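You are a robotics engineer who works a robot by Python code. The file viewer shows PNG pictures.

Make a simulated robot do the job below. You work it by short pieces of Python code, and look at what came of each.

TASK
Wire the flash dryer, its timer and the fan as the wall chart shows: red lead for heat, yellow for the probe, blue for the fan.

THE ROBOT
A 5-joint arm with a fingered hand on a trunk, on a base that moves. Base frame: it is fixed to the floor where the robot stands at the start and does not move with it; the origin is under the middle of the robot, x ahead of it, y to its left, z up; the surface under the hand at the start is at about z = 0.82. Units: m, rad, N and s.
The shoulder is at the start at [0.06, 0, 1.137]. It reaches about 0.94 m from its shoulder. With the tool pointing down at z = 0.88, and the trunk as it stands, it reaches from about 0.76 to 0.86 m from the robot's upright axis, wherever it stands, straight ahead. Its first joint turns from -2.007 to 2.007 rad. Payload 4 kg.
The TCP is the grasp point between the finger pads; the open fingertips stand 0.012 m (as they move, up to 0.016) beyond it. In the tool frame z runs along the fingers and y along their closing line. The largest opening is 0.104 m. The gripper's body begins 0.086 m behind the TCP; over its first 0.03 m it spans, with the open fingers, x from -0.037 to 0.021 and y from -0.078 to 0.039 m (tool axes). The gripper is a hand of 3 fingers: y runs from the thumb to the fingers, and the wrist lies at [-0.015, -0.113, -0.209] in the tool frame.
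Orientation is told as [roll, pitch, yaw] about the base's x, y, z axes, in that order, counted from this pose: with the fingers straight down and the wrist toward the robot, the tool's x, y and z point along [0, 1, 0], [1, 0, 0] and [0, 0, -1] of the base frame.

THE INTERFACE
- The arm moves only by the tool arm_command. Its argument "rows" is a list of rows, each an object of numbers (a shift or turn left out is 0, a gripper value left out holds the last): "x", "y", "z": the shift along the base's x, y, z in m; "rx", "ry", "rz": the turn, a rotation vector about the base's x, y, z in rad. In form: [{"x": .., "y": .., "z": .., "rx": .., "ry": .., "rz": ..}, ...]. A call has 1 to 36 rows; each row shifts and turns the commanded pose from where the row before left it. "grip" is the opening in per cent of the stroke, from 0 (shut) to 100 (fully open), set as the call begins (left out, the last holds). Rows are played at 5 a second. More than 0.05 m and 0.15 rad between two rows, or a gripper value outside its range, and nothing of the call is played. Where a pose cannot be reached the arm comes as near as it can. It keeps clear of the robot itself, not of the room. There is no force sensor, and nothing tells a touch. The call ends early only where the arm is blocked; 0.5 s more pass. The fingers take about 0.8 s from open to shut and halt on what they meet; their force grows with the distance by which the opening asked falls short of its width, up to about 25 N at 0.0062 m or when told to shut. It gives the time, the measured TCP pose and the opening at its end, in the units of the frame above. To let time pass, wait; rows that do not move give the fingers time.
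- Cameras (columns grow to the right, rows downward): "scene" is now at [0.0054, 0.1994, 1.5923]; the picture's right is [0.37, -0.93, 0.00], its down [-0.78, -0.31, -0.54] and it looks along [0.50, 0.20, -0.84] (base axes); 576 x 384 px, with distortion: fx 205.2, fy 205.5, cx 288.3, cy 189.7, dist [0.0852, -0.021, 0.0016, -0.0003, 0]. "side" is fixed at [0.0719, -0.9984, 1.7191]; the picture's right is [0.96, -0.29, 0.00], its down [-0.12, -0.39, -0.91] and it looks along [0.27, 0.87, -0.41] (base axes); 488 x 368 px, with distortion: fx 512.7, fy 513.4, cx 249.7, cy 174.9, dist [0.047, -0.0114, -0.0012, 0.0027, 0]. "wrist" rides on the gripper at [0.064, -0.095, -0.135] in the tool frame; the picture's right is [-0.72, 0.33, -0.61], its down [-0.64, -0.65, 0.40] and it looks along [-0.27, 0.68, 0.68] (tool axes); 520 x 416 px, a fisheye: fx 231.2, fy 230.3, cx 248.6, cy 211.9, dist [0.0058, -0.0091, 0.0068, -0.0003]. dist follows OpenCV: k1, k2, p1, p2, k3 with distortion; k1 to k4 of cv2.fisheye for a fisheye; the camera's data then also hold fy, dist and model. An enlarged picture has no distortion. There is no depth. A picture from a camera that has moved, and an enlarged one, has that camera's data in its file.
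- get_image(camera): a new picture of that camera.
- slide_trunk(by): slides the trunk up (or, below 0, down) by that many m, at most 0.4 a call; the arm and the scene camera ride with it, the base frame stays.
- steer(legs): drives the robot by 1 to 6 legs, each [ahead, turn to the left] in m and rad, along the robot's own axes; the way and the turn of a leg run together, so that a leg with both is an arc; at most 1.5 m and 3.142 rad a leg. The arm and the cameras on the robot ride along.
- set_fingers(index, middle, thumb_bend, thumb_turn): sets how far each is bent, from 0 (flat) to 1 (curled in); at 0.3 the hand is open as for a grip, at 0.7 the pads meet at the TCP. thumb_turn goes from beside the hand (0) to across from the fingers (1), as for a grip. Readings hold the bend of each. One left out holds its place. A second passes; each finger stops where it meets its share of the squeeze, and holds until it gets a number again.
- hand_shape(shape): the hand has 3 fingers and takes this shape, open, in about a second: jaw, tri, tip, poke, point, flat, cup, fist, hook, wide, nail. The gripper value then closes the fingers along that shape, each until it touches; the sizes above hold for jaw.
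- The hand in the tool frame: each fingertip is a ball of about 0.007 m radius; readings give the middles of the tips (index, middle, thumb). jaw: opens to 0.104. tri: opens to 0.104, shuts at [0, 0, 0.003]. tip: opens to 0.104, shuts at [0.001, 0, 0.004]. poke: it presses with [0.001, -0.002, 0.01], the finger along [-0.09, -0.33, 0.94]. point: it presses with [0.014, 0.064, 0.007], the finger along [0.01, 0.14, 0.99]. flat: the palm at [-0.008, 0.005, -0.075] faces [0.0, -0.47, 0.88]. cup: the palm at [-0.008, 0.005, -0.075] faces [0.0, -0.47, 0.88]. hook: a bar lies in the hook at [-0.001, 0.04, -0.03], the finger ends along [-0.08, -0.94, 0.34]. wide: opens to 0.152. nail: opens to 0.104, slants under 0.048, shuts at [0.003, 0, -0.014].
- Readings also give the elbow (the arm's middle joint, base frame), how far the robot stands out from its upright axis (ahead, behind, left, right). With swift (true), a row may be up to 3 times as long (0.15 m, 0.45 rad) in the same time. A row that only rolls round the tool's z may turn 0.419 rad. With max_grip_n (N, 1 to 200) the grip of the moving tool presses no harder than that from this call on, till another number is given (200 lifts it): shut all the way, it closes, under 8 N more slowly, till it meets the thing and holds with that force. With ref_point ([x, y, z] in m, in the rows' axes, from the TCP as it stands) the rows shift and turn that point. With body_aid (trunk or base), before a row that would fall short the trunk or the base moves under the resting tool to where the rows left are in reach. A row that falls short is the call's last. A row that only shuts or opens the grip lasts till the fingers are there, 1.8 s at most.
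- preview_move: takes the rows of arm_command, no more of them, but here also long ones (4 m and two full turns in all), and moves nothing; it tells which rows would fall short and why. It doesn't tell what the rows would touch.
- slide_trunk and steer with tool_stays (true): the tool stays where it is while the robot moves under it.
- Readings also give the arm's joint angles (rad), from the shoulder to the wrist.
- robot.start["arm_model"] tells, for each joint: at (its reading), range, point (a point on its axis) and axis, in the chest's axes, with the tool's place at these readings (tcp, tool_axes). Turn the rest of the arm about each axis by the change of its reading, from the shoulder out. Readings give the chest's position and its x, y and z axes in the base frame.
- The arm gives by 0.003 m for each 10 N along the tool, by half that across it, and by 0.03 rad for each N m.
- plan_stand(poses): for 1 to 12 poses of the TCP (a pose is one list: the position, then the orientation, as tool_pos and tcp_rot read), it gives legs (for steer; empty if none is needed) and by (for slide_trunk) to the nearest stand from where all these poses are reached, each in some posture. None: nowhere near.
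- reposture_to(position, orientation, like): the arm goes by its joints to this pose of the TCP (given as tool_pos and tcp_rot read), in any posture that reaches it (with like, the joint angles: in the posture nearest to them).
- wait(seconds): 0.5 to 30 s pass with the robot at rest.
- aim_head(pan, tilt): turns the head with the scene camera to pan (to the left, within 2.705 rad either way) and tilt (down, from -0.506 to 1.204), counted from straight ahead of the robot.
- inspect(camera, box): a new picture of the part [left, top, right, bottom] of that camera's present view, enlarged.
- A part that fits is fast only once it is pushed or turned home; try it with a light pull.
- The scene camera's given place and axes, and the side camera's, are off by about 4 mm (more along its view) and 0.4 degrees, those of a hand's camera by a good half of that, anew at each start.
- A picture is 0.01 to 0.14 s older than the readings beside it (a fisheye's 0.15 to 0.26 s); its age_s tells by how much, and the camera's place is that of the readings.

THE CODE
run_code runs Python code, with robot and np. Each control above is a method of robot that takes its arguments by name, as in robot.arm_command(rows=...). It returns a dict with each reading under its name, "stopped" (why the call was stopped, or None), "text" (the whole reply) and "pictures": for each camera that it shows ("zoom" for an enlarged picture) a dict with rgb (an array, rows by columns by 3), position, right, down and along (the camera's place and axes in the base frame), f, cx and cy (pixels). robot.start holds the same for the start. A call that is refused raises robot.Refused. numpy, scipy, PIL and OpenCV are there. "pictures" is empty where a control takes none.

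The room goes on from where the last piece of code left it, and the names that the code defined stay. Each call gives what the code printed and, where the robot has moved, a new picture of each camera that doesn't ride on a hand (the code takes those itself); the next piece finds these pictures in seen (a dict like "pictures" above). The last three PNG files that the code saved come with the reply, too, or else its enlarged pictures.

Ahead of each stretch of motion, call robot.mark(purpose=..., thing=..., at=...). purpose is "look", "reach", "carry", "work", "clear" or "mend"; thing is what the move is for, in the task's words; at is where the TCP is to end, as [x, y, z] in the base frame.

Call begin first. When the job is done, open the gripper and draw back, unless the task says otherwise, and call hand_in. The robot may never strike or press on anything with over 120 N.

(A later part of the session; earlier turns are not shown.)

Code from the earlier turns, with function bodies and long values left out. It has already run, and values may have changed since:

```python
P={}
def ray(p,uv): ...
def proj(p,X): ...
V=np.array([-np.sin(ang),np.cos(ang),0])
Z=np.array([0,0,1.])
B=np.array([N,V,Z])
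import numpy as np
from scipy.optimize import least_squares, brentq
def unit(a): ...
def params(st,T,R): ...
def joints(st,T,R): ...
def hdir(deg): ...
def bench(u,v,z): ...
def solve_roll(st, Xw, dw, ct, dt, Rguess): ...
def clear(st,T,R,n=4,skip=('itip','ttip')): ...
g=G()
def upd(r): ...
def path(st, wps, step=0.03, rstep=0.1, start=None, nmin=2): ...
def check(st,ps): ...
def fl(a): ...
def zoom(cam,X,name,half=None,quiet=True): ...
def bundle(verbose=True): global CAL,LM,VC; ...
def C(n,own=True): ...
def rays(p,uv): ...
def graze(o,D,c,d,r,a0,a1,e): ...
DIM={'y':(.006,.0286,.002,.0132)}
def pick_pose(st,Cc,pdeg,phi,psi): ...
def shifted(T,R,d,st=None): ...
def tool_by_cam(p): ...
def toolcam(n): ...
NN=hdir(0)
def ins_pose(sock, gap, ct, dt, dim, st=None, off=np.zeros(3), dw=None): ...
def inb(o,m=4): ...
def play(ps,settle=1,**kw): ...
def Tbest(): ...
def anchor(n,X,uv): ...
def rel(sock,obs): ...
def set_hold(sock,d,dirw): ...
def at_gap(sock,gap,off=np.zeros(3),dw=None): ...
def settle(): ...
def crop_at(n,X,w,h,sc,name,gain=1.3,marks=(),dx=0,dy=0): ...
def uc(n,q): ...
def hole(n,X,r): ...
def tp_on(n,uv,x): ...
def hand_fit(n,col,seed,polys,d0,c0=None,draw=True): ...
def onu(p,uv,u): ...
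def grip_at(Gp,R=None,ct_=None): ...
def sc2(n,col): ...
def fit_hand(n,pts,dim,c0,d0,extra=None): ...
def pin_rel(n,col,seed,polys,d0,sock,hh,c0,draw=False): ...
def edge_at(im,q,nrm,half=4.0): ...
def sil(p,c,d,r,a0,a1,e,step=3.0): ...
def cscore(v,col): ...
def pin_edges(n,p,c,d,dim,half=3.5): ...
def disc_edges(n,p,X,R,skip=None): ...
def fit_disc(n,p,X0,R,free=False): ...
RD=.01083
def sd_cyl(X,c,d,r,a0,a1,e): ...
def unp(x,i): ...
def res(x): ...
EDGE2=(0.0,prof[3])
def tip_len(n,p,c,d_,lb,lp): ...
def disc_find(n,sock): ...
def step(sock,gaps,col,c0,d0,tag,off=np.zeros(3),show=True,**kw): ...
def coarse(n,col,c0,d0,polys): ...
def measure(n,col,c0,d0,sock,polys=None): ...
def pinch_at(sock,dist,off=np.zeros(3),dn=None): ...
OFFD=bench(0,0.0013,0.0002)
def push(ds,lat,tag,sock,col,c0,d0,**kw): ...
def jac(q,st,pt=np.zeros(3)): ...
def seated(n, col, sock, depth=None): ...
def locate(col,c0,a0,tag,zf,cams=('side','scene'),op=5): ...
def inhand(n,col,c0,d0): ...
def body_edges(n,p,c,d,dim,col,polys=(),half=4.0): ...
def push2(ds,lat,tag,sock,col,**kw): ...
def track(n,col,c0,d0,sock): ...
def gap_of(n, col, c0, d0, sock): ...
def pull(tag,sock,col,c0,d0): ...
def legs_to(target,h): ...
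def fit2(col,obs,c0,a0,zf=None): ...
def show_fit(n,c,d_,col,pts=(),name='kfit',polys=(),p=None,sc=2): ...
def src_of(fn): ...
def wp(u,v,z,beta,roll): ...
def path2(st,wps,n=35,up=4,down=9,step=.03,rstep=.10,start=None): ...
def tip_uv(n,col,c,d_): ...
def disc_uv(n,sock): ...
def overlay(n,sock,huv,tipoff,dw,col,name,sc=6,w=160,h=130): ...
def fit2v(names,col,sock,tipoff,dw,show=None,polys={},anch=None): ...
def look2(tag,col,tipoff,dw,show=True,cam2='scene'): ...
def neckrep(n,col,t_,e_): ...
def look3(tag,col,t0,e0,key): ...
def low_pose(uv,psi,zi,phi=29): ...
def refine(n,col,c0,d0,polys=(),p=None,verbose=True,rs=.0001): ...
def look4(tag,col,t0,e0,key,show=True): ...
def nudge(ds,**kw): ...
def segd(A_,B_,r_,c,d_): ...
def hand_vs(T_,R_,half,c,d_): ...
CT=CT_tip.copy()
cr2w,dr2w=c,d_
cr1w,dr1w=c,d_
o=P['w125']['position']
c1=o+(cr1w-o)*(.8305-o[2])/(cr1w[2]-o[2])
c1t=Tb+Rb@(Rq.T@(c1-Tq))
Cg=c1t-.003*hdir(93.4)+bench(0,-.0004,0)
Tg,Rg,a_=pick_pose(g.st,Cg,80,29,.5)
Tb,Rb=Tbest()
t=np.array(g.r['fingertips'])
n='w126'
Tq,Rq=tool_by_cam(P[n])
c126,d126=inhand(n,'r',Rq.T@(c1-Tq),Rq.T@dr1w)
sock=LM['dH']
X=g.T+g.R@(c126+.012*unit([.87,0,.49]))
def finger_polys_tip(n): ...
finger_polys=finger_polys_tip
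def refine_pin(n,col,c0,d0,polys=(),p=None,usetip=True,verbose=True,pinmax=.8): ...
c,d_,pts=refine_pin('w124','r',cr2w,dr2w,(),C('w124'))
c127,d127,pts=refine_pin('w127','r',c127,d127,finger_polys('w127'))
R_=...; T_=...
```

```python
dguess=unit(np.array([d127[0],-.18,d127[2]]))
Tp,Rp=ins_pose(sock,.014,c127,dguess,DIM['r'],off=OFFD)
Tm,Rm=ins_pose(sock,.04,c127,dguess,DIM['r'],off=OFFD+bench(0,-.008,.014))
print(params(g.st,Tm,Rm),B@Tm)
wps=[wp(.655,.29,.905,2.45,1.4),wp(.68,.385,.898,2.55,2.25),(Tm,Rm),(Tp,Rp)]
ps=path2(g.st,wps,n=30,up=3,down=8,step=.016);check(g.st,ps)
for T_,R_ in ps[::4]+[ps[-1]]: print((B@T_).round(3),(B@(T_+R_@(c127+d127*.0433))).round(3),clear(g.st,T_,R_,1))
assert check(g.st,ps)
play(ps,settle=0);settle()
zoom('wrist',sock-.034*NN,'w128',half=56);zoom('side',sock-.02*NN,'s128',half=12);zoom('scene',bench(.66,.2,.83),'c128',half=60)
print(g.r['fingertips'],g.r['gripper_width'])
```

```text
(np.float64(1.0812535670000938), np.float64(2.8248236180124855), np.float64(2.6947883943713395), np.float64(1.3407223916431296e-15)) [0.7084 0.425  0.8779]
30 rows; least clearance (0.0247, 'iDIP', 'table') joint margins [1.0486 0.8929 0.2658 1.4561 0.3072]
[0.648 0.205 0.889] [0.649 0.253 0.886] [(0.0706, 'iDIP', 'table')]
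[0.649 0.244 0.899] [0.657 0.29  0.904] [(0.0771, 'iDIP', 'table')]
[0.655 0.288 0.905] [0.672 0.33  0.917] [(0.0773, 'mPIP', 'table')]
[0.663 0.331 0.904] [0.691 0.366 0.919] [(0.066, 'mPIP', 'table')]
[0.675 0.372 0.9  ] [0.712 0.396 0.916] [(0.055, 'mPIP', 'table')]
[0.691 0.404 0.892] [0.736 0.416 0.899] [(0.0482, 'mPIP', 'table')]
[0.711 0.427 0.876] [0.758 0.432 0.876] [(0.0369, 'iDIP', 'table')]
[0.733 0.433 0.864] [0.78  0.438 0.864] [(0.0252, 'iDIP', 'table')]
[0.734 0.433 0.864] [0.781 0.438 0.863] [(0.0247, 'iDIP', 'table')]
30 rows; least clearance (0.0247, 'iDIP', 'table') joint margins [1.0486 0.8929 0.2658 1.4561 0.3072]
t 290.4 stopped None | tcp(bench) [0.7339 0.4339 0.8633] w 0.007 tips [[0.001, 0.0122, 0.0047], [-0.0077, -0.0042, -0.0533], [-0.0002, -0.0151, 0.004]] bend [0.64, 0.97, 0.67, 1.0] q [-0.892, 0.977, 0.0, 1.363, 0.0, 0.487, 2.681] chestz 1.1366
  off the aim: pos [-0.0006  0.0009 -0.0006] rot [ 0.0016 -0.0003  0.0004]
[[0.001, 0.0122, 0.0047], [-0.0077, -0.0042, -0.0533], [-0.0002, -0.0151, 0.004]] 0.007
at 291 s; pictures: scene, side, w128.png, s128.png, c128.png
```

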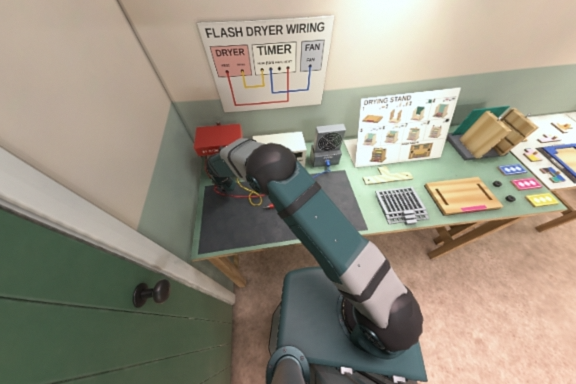

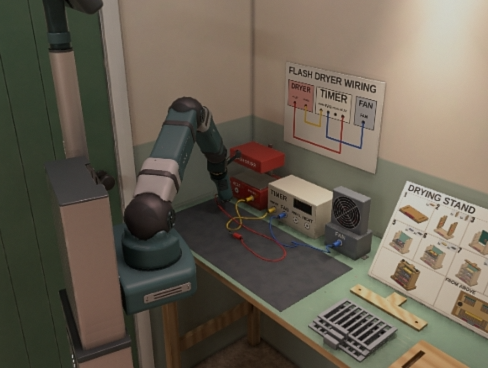

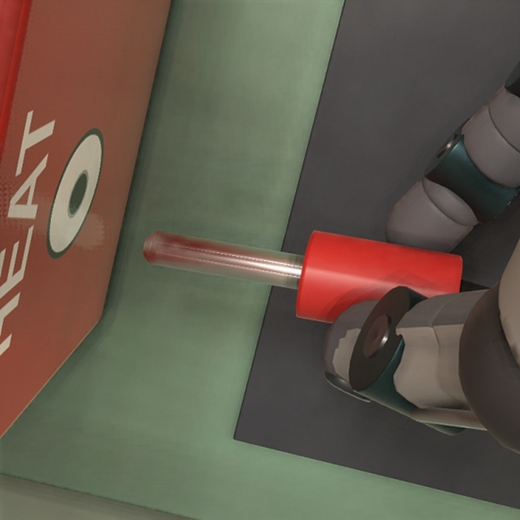

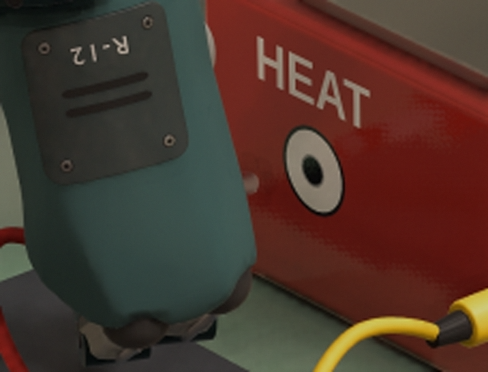

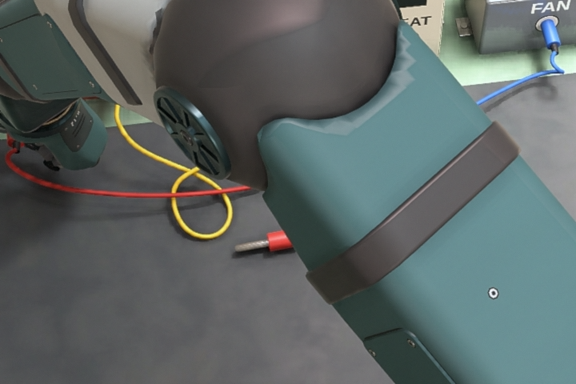

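```python
def measure_pin(n,col,c0,d0,sock,usetip=True,crs=True):
    pl=finger_polys(n)
    if crs: c0,d0=coarse(n,col,c0,d0,pl)
    c,d_,pts=refine_pin(n,col,c0,d0,pl,usetip=usetip);tip=c+d_*(DIM[col][1]/2+DIM[col][3])
    Tq,Rq=tool_by_cam(P[n]);p=C(n,False);o_,dd=ray(p,disc_find(n,sock));X0=o_+dd*((sock-o_)@dd)
    Xf,Rf,k=fit_disc(n,p,X0,RD,True);Xs,_,_=fit_disc(n,p,X0,RD)
    tw=Tq+Rq@tip;t=np.array(g.r['fingertips']);m=(t[0]+t[2])/2;up=np.cross(unit(t[0]-t[2]),d_);up*=-np.sign(up[2])
    print('  tip-hole mm by pose',(B@(tw-Xf)*1000).round(2),'by disc size',(B@(tw-Xs)*1000).round(2),k,'| dir',B@Rq@d_,'| deeper',round((c-m)@up*1000,1),'ahead',round((c-m)@d_*1000,1))
    show_fit(n,c,d_,col,pts,'k'+n[1:]+'w',pl)
    return tw-Xs,Rq@d_,c,d_
dd128,dw128,c128,d128=measure_pin('w128','r',c127,d127,sock)
crop_at('s128',sock-.008*NN,150,130,6,'k128s',1.6)
hs=disc_uv('s128',sock);hw=disc_uv('w128',sock);print(hs,proj(C('s128'),sock));HS_={'dH':hs-proj(C('s128'),sock)}
print('predicted tip in the crop',(proj(anchor('s128',sock,hs),sock+dd128)-P['s128']['crop'][:2]+.5)*6)
```

```text
w128 c [ 0.0015 -0.0012  0.0055] d [ 0.8253 -0.2183  0.5208] phi 32.3 skew -12.6 r 7.9 3.04 n 100 61 tip res -0.01 tip [ 0.0372 -0.0107  0.0281]
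  tip-hole mm by pose [-14.24   6.32   0.58] by disc size [-13.95   6.71  -0.38] 35 | dir [ 0.9953  0.0949 -0.0205] | deeper -0.4 ahead 1.5
k128s crop origin 212 114 scale 6
[313.6022 170.266 ] [311.8013 169.9963]
predicted tip in the crop [256.3279 390.2987]
at 291 s; pictures: k128w.png, k128s.png
```

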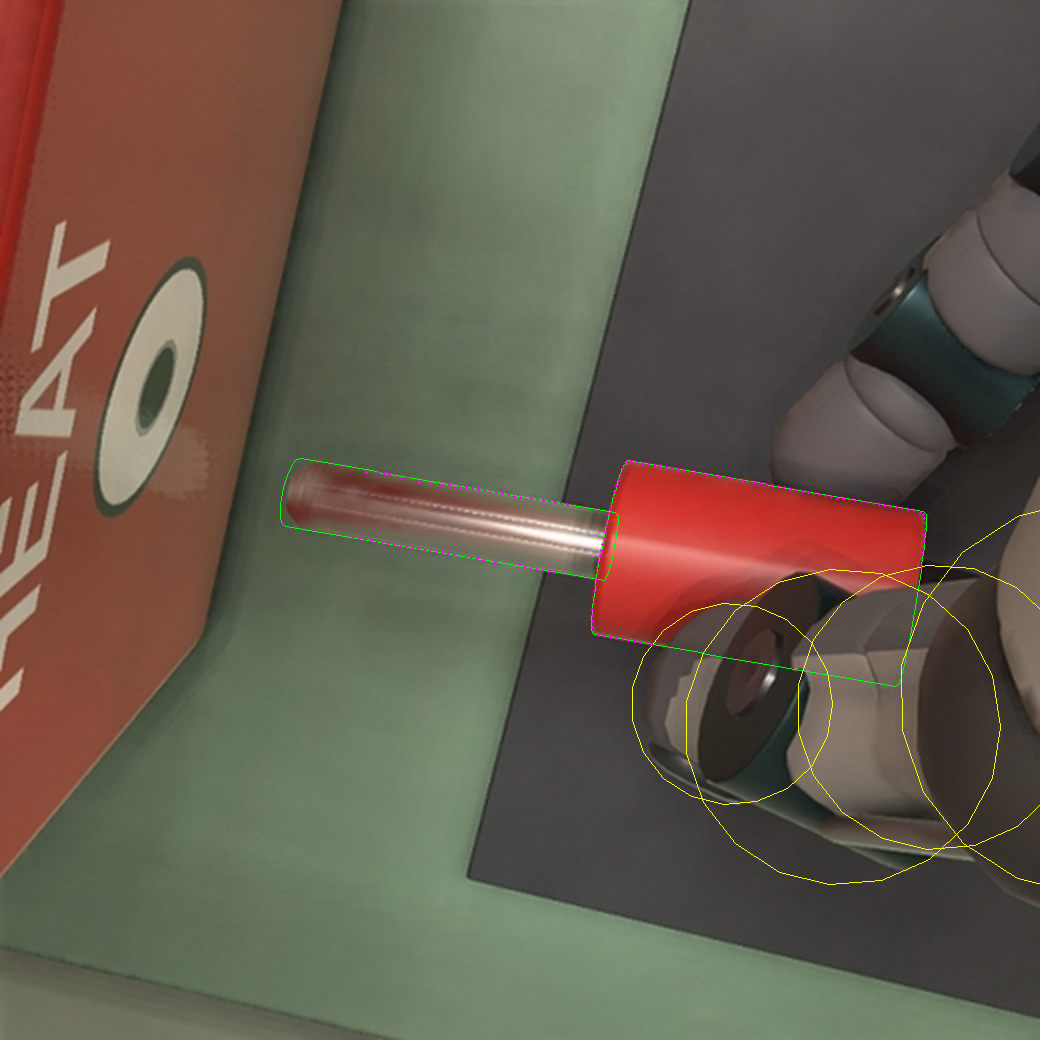

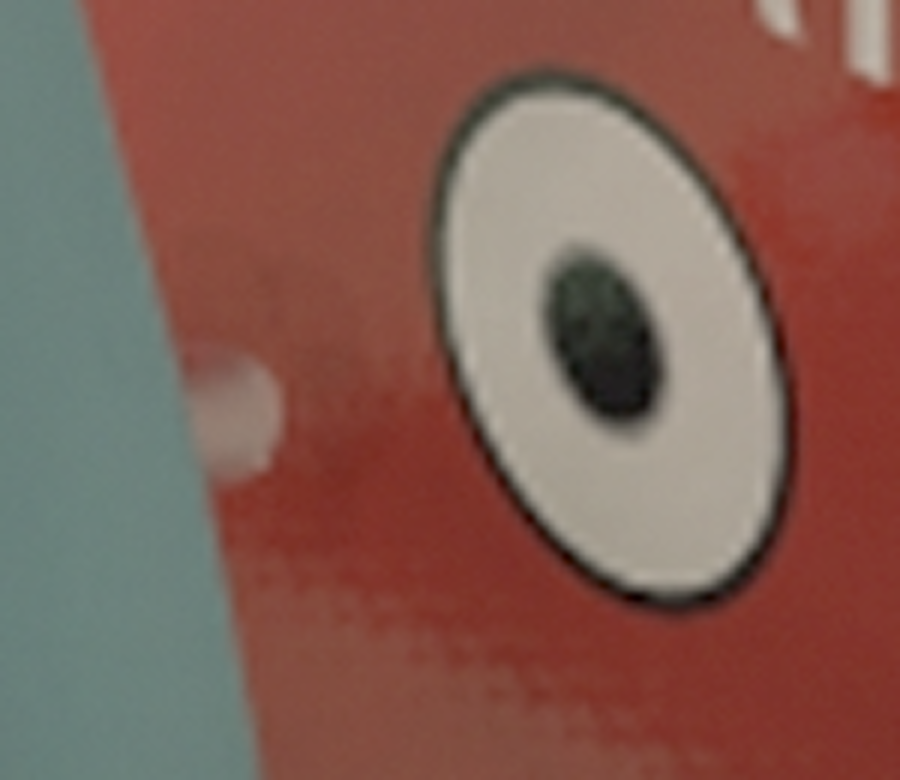

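```python
d128r=rel(sock,[('w128',hw,tip_uv('w128','r',c128,d128)),('s128',hs,uc('s128',(262,403)))])
set_hold(sock,(d128r*2+dd128)/3,dw128)
pp=[at_gap(sock,x) for x in (.009,.003,-.010,-.029)]
for T_,R_ in pp: print(np.round(joints(g.st,T_,R_)[0],2),clear(g.st,T_,R_,3))
ps=path(g.st,pp[:2],step=.005,rstep=.05);print(len(ps))
play(ps,settle=0,grip=0,max_grip_n=7.5);settle()
zoom('wrist',sock-.028*NN,'w129',half=52);zoom('side',sock-.02*NN,'s129',half=12);print(g.r['fingertips'],g.r['gripper_width'])
dd129,dw129,c129,d129=measure_pin('w129','r',c128,d128,sock)
crop_at('s129',sock-.004*NN,150,130,6,'k129s',1.6);hs=proj(C('s129'),sock)+HS_['dH']
print('predicted tip in the crop',(proj(anchor('s129',sock,hs),sock+dd129)-P['s129']['crop'][:2]+.5)*6)
crop_at('w129',sock,200,170,5,'k129x',1.2,dx=40)
```

```text
tip - hole (u,v,z) [-0.0137  0.0068 -0.001 ] [0.0002, 0.0002]
[-0.89  0.97  0.    1.4   0.    0.41  2.78] [(0.0229, 'iDIP', 'table'), (0.0235, 'iPIP', 'table'), (0.0236, 'mPIP', 'table')]
[-0.89  0.98  0.    1.37  0.    0.43  2.77] [(0.023, 'iDIP', 'table'), (0.0236, 'iPIP', 'table'), (0.0237, 'mPIP', 'table')]
[-0.87  1.01  0.    1.31  0.    0.46  2.76] [(0.0221, 'iMCP', 'plug_dP'), (0.0231, 'iDIP', 'table'), (0.0239, 'iPIP', 'table')]
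[-0.86  1.05  0.    1.22  0.    0.52  2.74] [(0.0094, 'cam', 'hood'), (0.01, 'iMCP', 'plug_dP'), (0.0117, 'tIP', 'dryer')]
5
t 292.3 stopped None | tcp(bench) [0.744  0.432  0.8634] w 0.007 tips [[0.001, 0.0122, 0.0047], [-0.0077, -0.0042, -0.0533], [-0.0002, -0.0151, 0.004]] bend [0.64, 0.97, 0.67, 1.0] q [-0.887, 0.983, 0.0, 1.375, 0.0, 0.428, 2.77] chestz 1.1366
  off the aim: pos [-0.0006  0.0014 -0.0001] rot [-0.0036  0.0005  0.0039]
[[0.001, 0.0122, 0.0047], [-0.0077, -0.0042, -0.0533], [-0.0002, -0.0151, 0.004]] 0.007
w129 c [ 0.0016 -0.0013  0.0054] d [ 0.828  -0.225   0.5136] phi 31.8 skew -13.0 r 7.81 3.06 n 107 77 tip res -0.1 tip [ 0.0375 -0.0111  0.0276]
  tip-hole mm by pose [-3.33  0.16 -0.1 ] by disc size [-3.43 -0.    0.24] 38 | dir [1.     0.0008 0.0093] | deeper -0.2 ahead 1.5
k129s crop origin 224 109 scale 6
predicted tip in the crop [479.024  386.9902]
k129x crop origin 40 115 scale 5
at 293 s; pictures: scene, side, k129w.png, k129s.png, k129x.png
```

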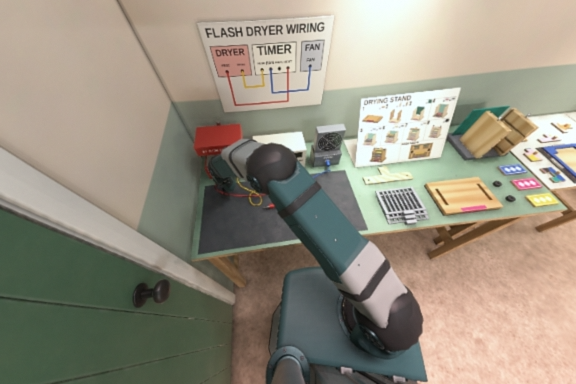

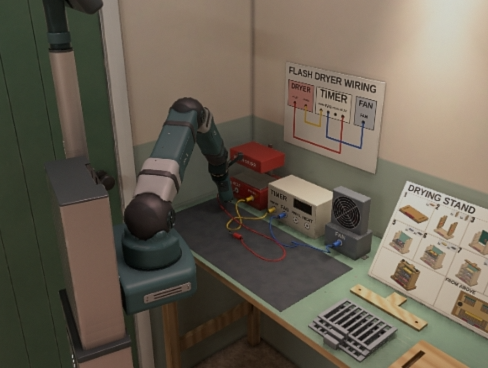

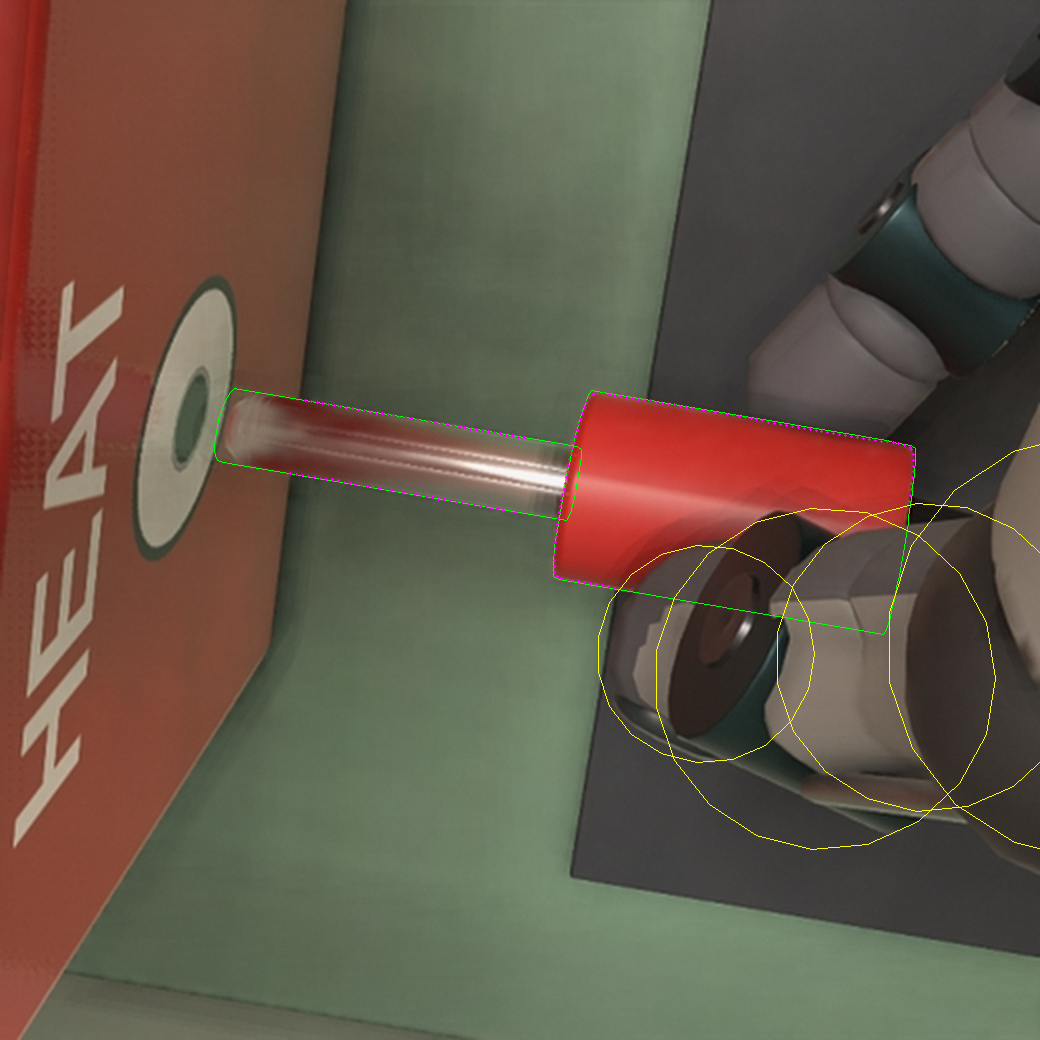

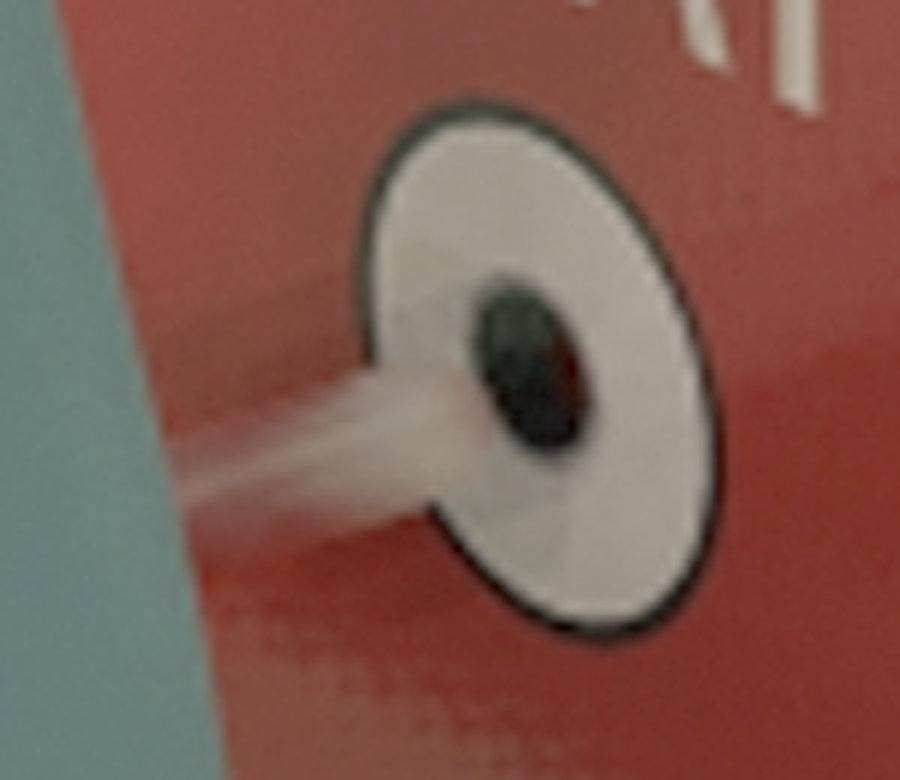

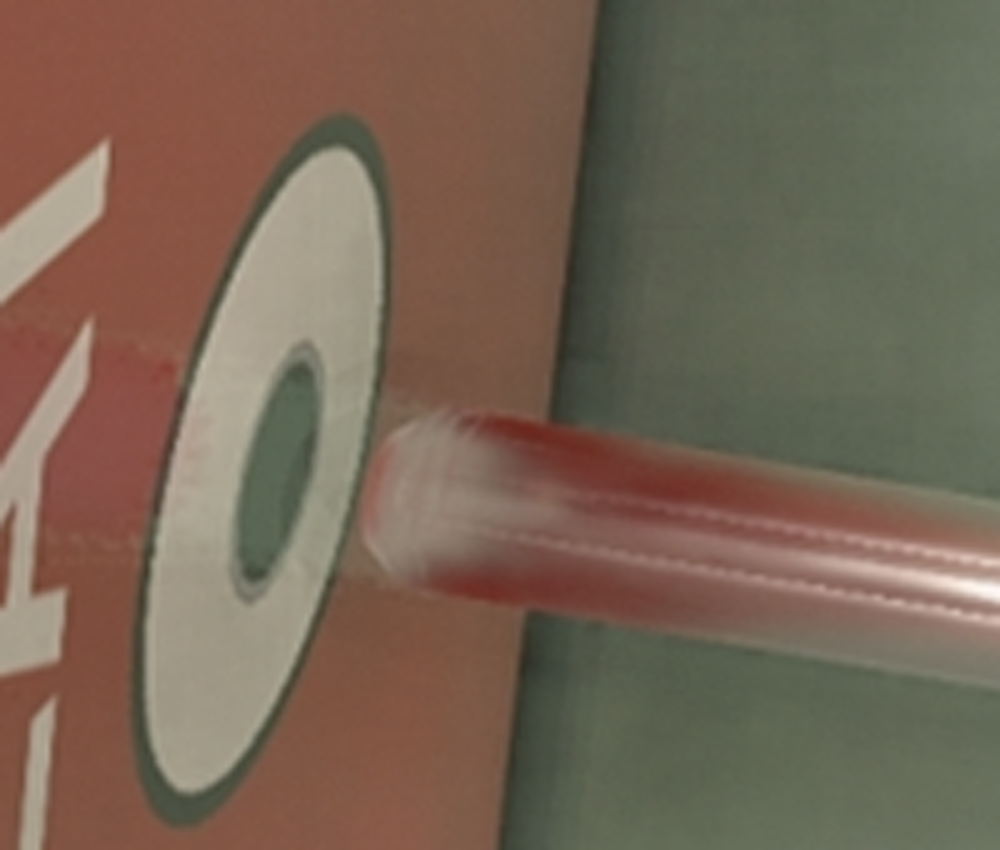

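```python
hw=disc_uv('w129',sock)
d129r=rel(sock,[('w129',hw,tip_uv('w129','r',c129,d129)),('s129',hs,uc('s129',(474,413)))])
set_hold(sock,d129r,dw129)
robot.mark(purpose='work',thing='red lead, plug into the dryer HEAT socket',at=[float(x) for x in at_gap(sock,-.0294)[0]])
play([at_gap(sock,x) for x in (.0022,.0005,-.0015,-.0035,-.005)],settle=0);settle()
def look5(tag,col,c0,d0,side=True,half=50):
    zoom('wrist',sock-.024*NN,'w'+tag,half=half);n='w'+tag;Tb,Rb=Tbest();g.off=Tb-g.Tc
    print(g.r['fingertips'],g.r['gripper_width'],'arm off',(B@g.off*1000).round(1))
    pl=finger_polys(n);dim=DIM[col];pa=anchor(n,sock,disc_uv(n,sock));Tq,Rq=tool_by_cam(P[n]);p=C(n,False);o_,dd=ray(p,disc_find(n,sock));X0=o_+dd*((sock-o_)@dd);Xs,_,_=fit_disc(n,p,X0,RD)
    try: c0,d0=coarse(n,col,c0,d0,pl)
    except Exception as e: print('coarse',e)
    c=Tq+Rq@c0-Xs+sock;d=Rq@d0;pa=dict(p);pa['position']=p['position']-Xs+sock;rr=dim[0]
    for it in range(6):
        pts=body_edges(n,pa,c,d,dim,col,pl,half=6 if it<2 else 4);o,D=rays(pa,pts);db=d.copy()
        def un(x): return x[:3],unit(db+x[3]*V+x[4]*Z)
        def res(x):
            c_,d2=un(x);return np.r_[graze(o,D,c_,d2,x[5],-dim[1]/2,dim[1]/2,EDGE2)/4e-5,(x[5]-dim[0]+.00004)/1e-4,np.tile((c_+d2*((sock+.003*NN-c_)@NN)/(d2@NN)-sock-.003*NN)/2e-4,8)]
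        s=least_squares(res,np.r_[c,0,0,rr],loss='soft_l1',x_scale=[1e-3]*3+[.02,.02,1e-3]);c,d=un(s.x);rr=s.x[5]
    ct=Rq.T@(c-sock+Xs-Tq);dt=Rq.T@d;t=np.array(g.r['fingertips']);m=(t[0]+t[2])/2;up=np.cross(unit(t[0]-t[2]),dt);up*=-np.sign(up[2])
    print('front-panel',(B@(c+d*dim[1]/2-sock)*1000).round(2),'rear',(B@(c-d*dim[1]/2-sock)*1000).round(2),'dir',B@d,'r',round(rr*1000,2),len(pts))
    print('  in hand c',ct,'d',dt,'deeper',round((ct-m)@up*1000,1),'ahead',round((ct-m)@dt*1000,1),'| tips mid - hole',(B@(Tq+Rq@m-Xs)*1000).round(1),'cmd pinch',(B@(g.Tc+g.Rc@CT-sock)*1000).round(1),clear(g.st,g.T,g.R,2))
    show_fit(n,c,d,col,pts,'k'+tag+'w',p=pa)
    if side: zoom('side',sock-.02*NN,'s'+tag,half=12)
    return ct,dt
c130,d130=look5('130','r',c129,d129)
```

```text
tip - hole (u,v,z) [-0.003   0.0007 -0.0013] [0.0, 0.0]
t 294.0 stopped None | tcp(bench) [0.7509 0.4306 0.8648] w 0.007 tips [[0.001, 0.0122, 0.0047], [-0.0077, -0.0042, -0.0533], [-0.0002, -0.0151, 0.004]] bend [0.64, 0.97, 0.67, 1.0] q [-0.878, 0.997, 0.0, 1.33, 0.0, 0.469, 2.761] chestz 1.1366
  off the aim: pos [-0.0017  0.0006 -0.0004] rot [-0.001  -0.0006  0.0044]
[[0.001, 0.0122, 0.0047], [-0.0077, -0.0042, -0.0533], [-0.0002, -0.0151, 0.004]] 0.007 arm off [-1.1  1.2 -0. ]
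front-panel [-24.77  -0.57   1.13] rear [-52.6   -1.19   2.26] dir [ 0.9989  0.022  -0.0405] r 7.84 114
  in hand c [ 0.0013 -0.001   0.0058] d [ 0.8107 -0.2027  0.5492] deeper -0.7 ahead 1.5 | tips mid - hole [-40.1  -1.1   2.8] cmd pinch [-40.6  -2.8   2.8] [(0.0247, 'iDIP', 'table'), (0.0257, 'iPIP', 'table')]
at 295 s; pictures: scene, side, w130.png, k130w.png, s130.png
```

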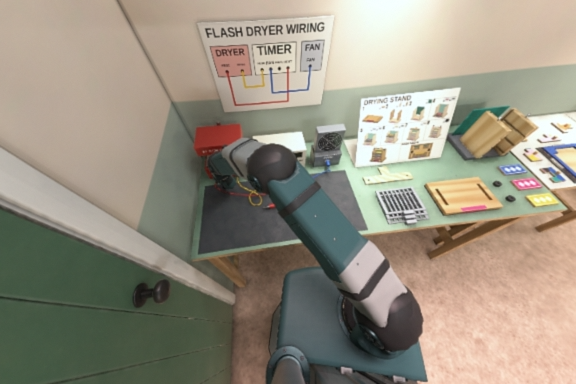

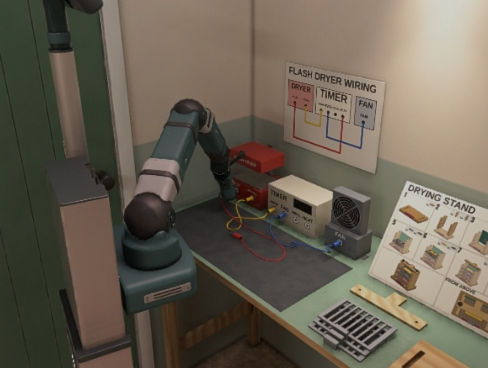

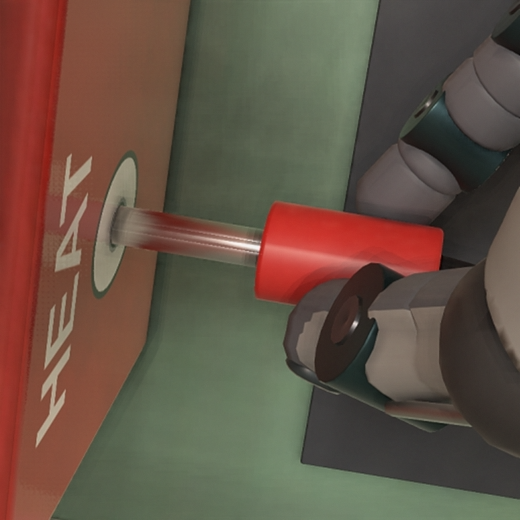

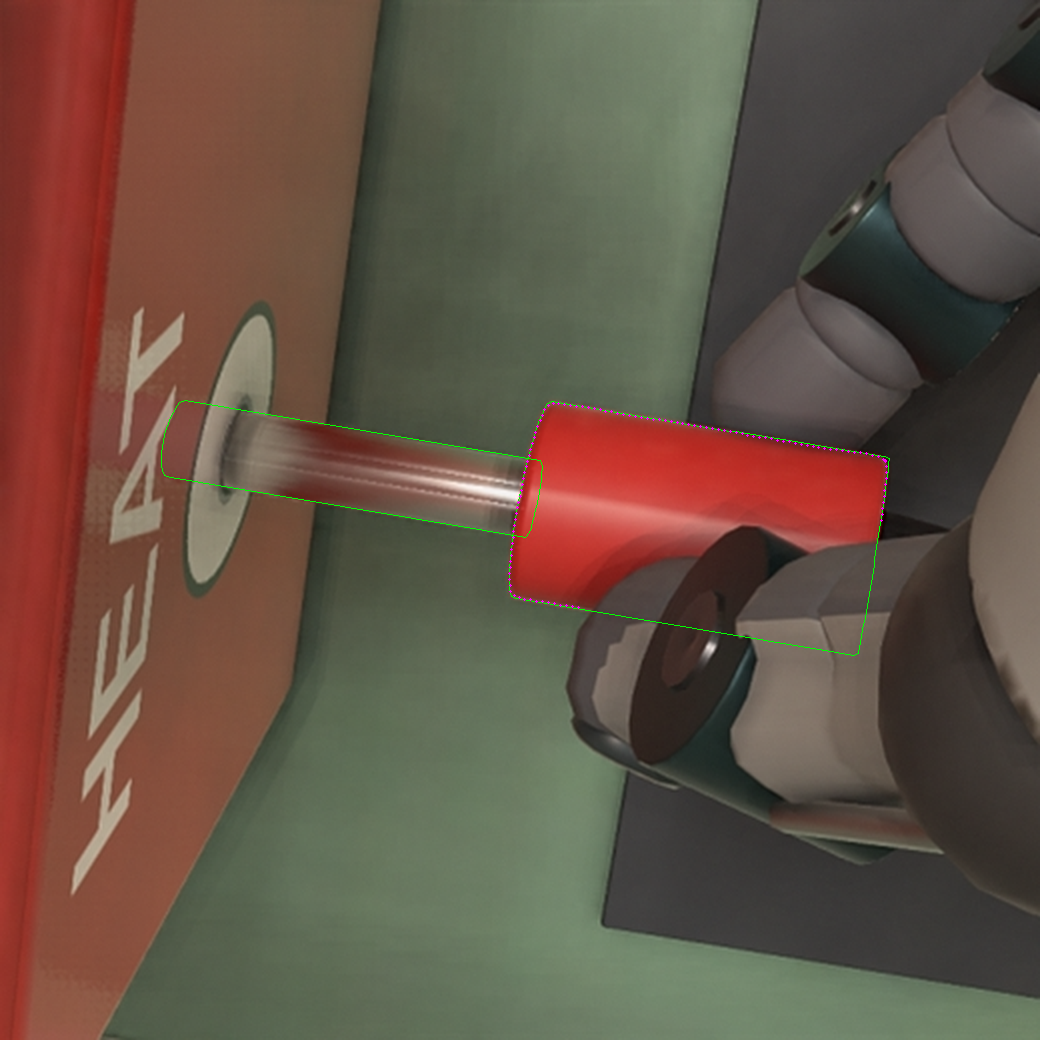

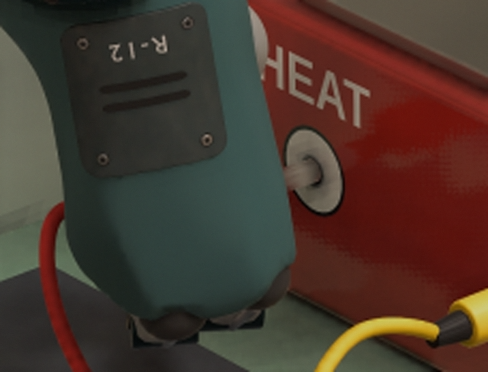

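```python
mT=c130.copy();cmd0=g.Tc+g.Rc@mT;d0_=g.Rc.T@NN;print(d0_,B@(cmd0-sock))
d1_=unit(np.array([np.cos(np.radians(33)),-.11,np.sin(np.radians(33))]))
ps=[];R_=g.Rc
for f,du in ((.05,.002),(.2,.0045),(.4,.007),(.62,.0095),(.85,.0115),(1,.0135)):
    T_,R_=solve_roll(g.st,cmd0+NN*du+bench(0,.0006,-.001)*min(1,f*3),NN,mT,unit(d0_*(1-f)+d1_*f),R_);ps.append((T_,R_))
print(clear(g.st,*ps[-1],4),clear(g.st,ps[-1][0]+NN*.014,ps[-1][1],4));DT=d1_
play(ps,settle=0,grip=0,max_grip_n=9);settle()
c131,d131=look5('131','r',c130,d1_)
```

```text
[ 0.8258 -0.2288  0.5154] [-0.0386 -0.0015  0.002 ]
[(0.0116, 'iMCP', 'plug_dP'), (0.0189, 'mPIP', 'table'), (0.0203, 'iPIP', 'table'), (0.0215, 'iDIP', 'table')] [(0.0043, 'iMCP', 'plug_dP'), (0.0118, 'tIP', 'dryer'), (0.012, 'iDIP', 'dryer'), (0.0175, 'back1', 'plug_dP')]
t 296.2 stopped None | tcp(bench) [0.7637 0.4308 0.8627] w 0.0092 tips [[0.0018, 0.0105, 0.004], [-0.0084, -0.002, -0.0581], [-0.0008, -0.0139, 0.0035]] bend [0.66, 1.0, 0.66, 1.0] q [-0.864, 0.998, 0.0, 1.393, 0.0, 0.284, 2.698] chestz 1.1366
  off the aim: pos [-0.0023  0.0005 -0.0009] rot [ 0.0021 -0.0035 -0.0001]
[[0.0018, 0.0105, 0.004], [-0.0084, -0.002, -0.0581], [-0.0008, -0.0139, 0.0035]] 0.0082 arm off [-1.8  0.4 -1.1]
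front-panel [-14.83   0.06   0.12] rear [-42.69   0.08   0.31] dir [ 1.     -0.0008 -0.0067] r 7.86 107
  in hand c [-0.0007 -0.0004  0.0046] d [ 0.8322 -0.0997  0.5455] deeper -1.4 ahead -0.7 | tips mid - hole [-28.1  -0.5   2. ] cmd pinch [-27.1  -2.3   1.5] [(0.0135, 'iMCP', 'plug_dP'), (0.0178, 'mPIP', 'table')]
at 297 s; pictures: scene, side, w131.png, k131w.png, s131.png
```

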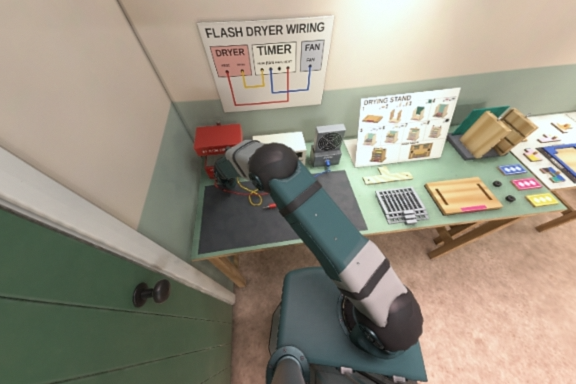

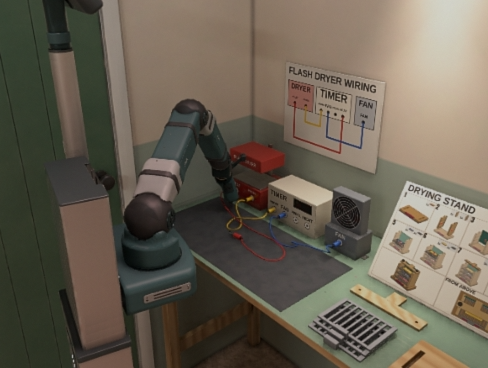

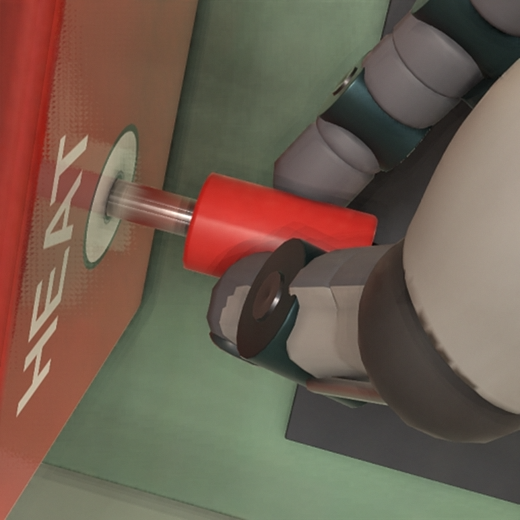

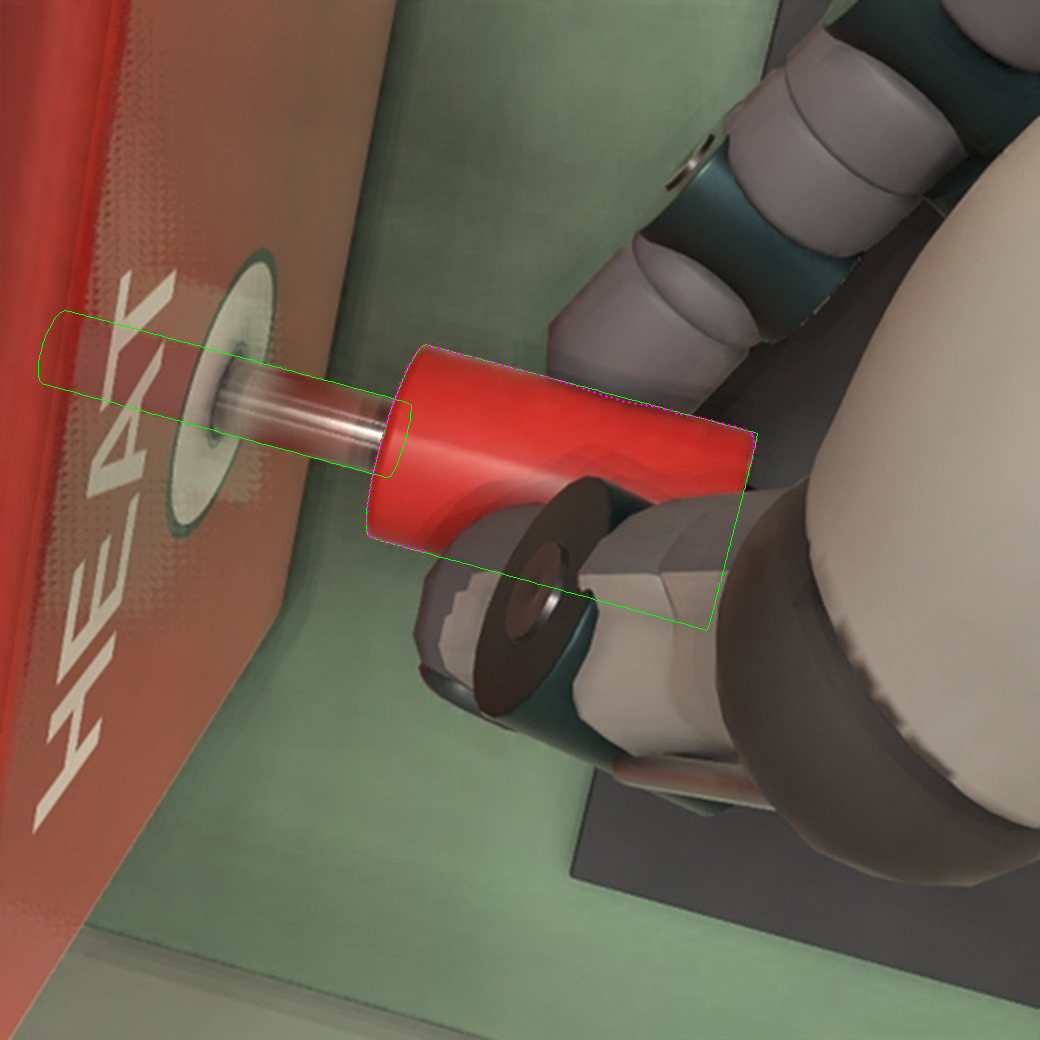

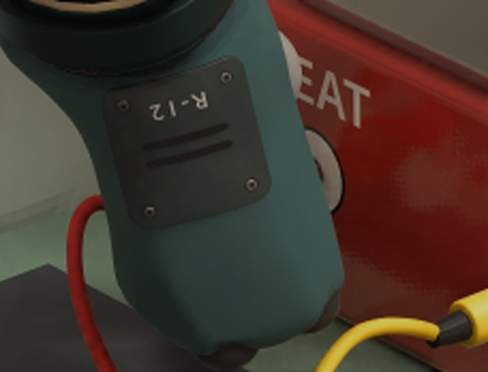

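```python
mT=CT.copy();DT=g.Rc.T@NN
upd(robot.arm_command(rows=[dict(x=0.,y=0.,z=0.)],grip=22))
nudge([bench(-.003,.0003,-.0003),bench(-.010,.001,-.001),bench(-.018,.0018,-.0018),bench(-.022,.002,-.0021)])
c132,d132=look5('132','r',c131+DT*.021,d131,side=False)
```

```text
t 299.3 stopped None | tcp(bench) [0.7428 0.4333 0.8626] w 0.0207 tips [[-0.0003, 0.0184, 0.0035], [-0.0093, -0.0049, -0.0474], [0.0004, -0.02, 0.0028]] bend [0.6, 0.93, 0.62, 1.0] q [-0.887, 0.963, 0.0, 1.478, 0.0, 0.227, 2.723] chestz 1.1366
  off the aim: pos [-0.0013  0.001   0.0012] rot [ 0.0011 -0.0021  0.0008]
[[-0.0003, 0.0184, 0.0035], [-0.0093, -0.0049, -0.0474], [0.0004, -0.02, 0.0028]] 0.0207 arm off [-1.   1.1  0.5]
front-panel [-14.6   -0.31  -0.44] rear [-42.45  -0.62  -1.04] dir [0.9997 0.0111 0.0218] r 7.86 161
  in hand c [ 0.019  -0.0025  0.0136] d [ 0.8319 -0.1303  0.5394] deeper 1.5 ahead 21.6 | tips mid - hole [-50.2   1.2  -1. ] cmd pinch [-49.1  -0.3  -0.6] [(0.0172, 'mPIP', 'table'), (0.0184, 'iPIP', 'table')]
at 300 s; pictures: scene, side, w132.png, k132w.png
```

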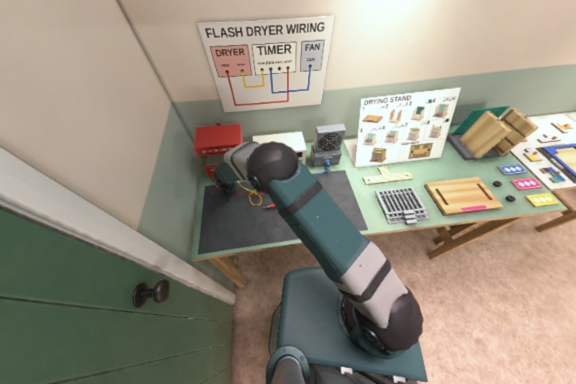

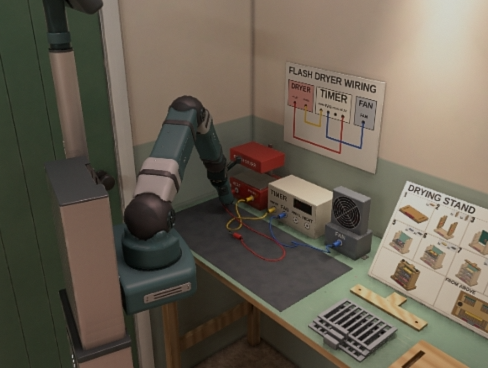

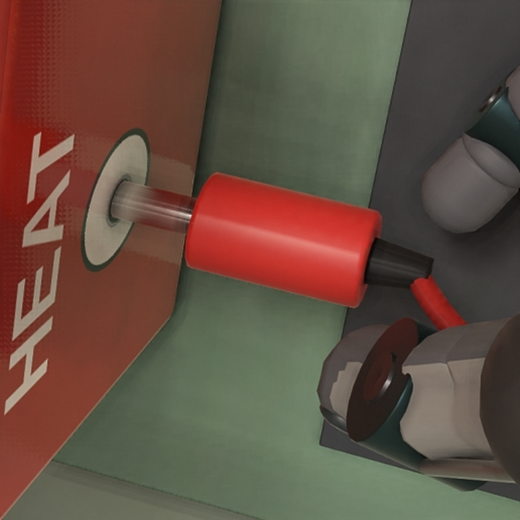

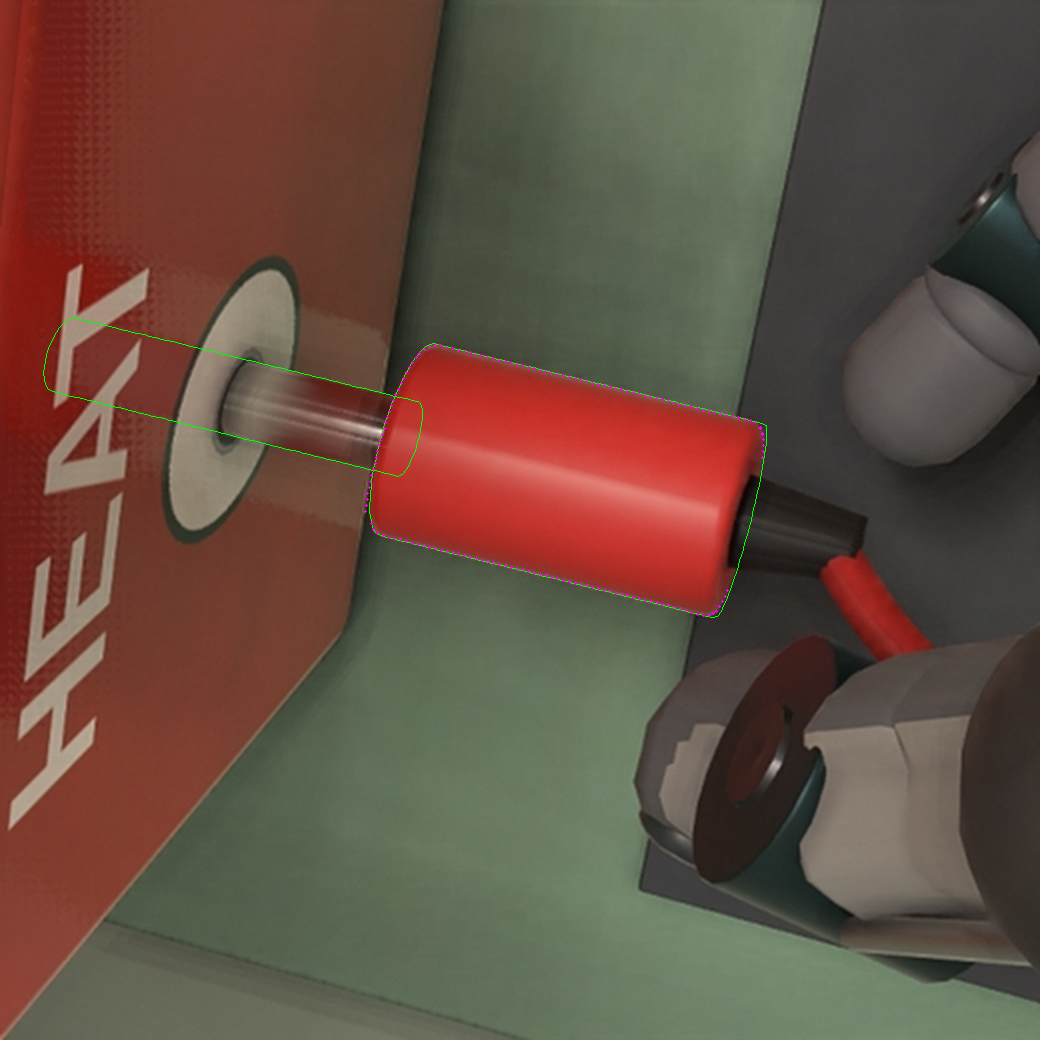

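```python
play([shifted(g.Tc,g.Rc,bench(.0012,0,0))],settle=1,grip=0,max_grip_n=9);print(g.r['fingertips'])
nudge([bench(.002,0,.0006),bench(.0045,.0001,.0012),bench(.007,.0003,.0018),bench(.0095,.0005,.0023),bench(.012,.0006,.0026)],grip=0,max_grip_n=11)
c133,d133=look5('133','r',c132-DT*.004+[0,.002,0],d132,side=False)
```

```text
t 300.7 stopped None | tcp(bench) [0.7433 0.4323 0.8608] w 0.0 tips [[0.0012, 0.008, 0.0049], [-0.0093, -0.0049, -0.0474], [0.0, -0.0118, 0.0036]] bend [0.65, 0.93, 0.69, 1.0] q [-0.885, 0.963, 0.0, 1.475, 0.0, 0.23, 2.721] chestz 1.1366
  off the aim: pos [-0.0019  0.     -0.0006] rot [-0.0006 -0.0002  0.0044]
[[0.0012, 0.008, 0.0049], [-0.0093, -0.0049, -0.0474], [0.0, -0.0118, 0.0036]]
t 302.2 stopped None | tcp(bench) [0.7529 0.4313 0.8627] w 0.0 tips [[0.0007, 0.006, 0.0051], [-0.009, -0.003, -0.056], [-0.0052, -0.0086, 0.004]] bend [0.67, 0.99, 0.7, 1.0] q [-0.874, 0.979, 0.0, 1.435, 0.0, 0.262, 2.714] chestz 1.1367
  off the aim: pos [-0.0044 -0.0016 -0.0014] rot [-0.0009  0.0023 -0.0018]
[[0.003, 0.0056, 0.0048], [-0.009, -0.003, -0.056], [-0.0036, -0.0091, 0.0035]] 0.0 arm off [-4.9 -1.3 -2.2]
front-panel [-7.28  0.59 -0.5 ] rear [-35.08   1.63  -1.92] dir [ 0.998  -0.0371  0.0512] r 7.93 143
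  in hand c [ 0.0138 -0.0017  0.0157] d [ 0.8602 -0.1383  0.4907] deeper -3.2 ahead 17.8 | tips mid - hole [-39.2   0.4   1.5] cmd pinch [-35.9   0.3   2. ] [(0.0182, 'mPIP', 'table'), (0.0195, 'iPIP', 'table')]
at 303 s; pictures: scene, side, w133.png, k133w.png
```

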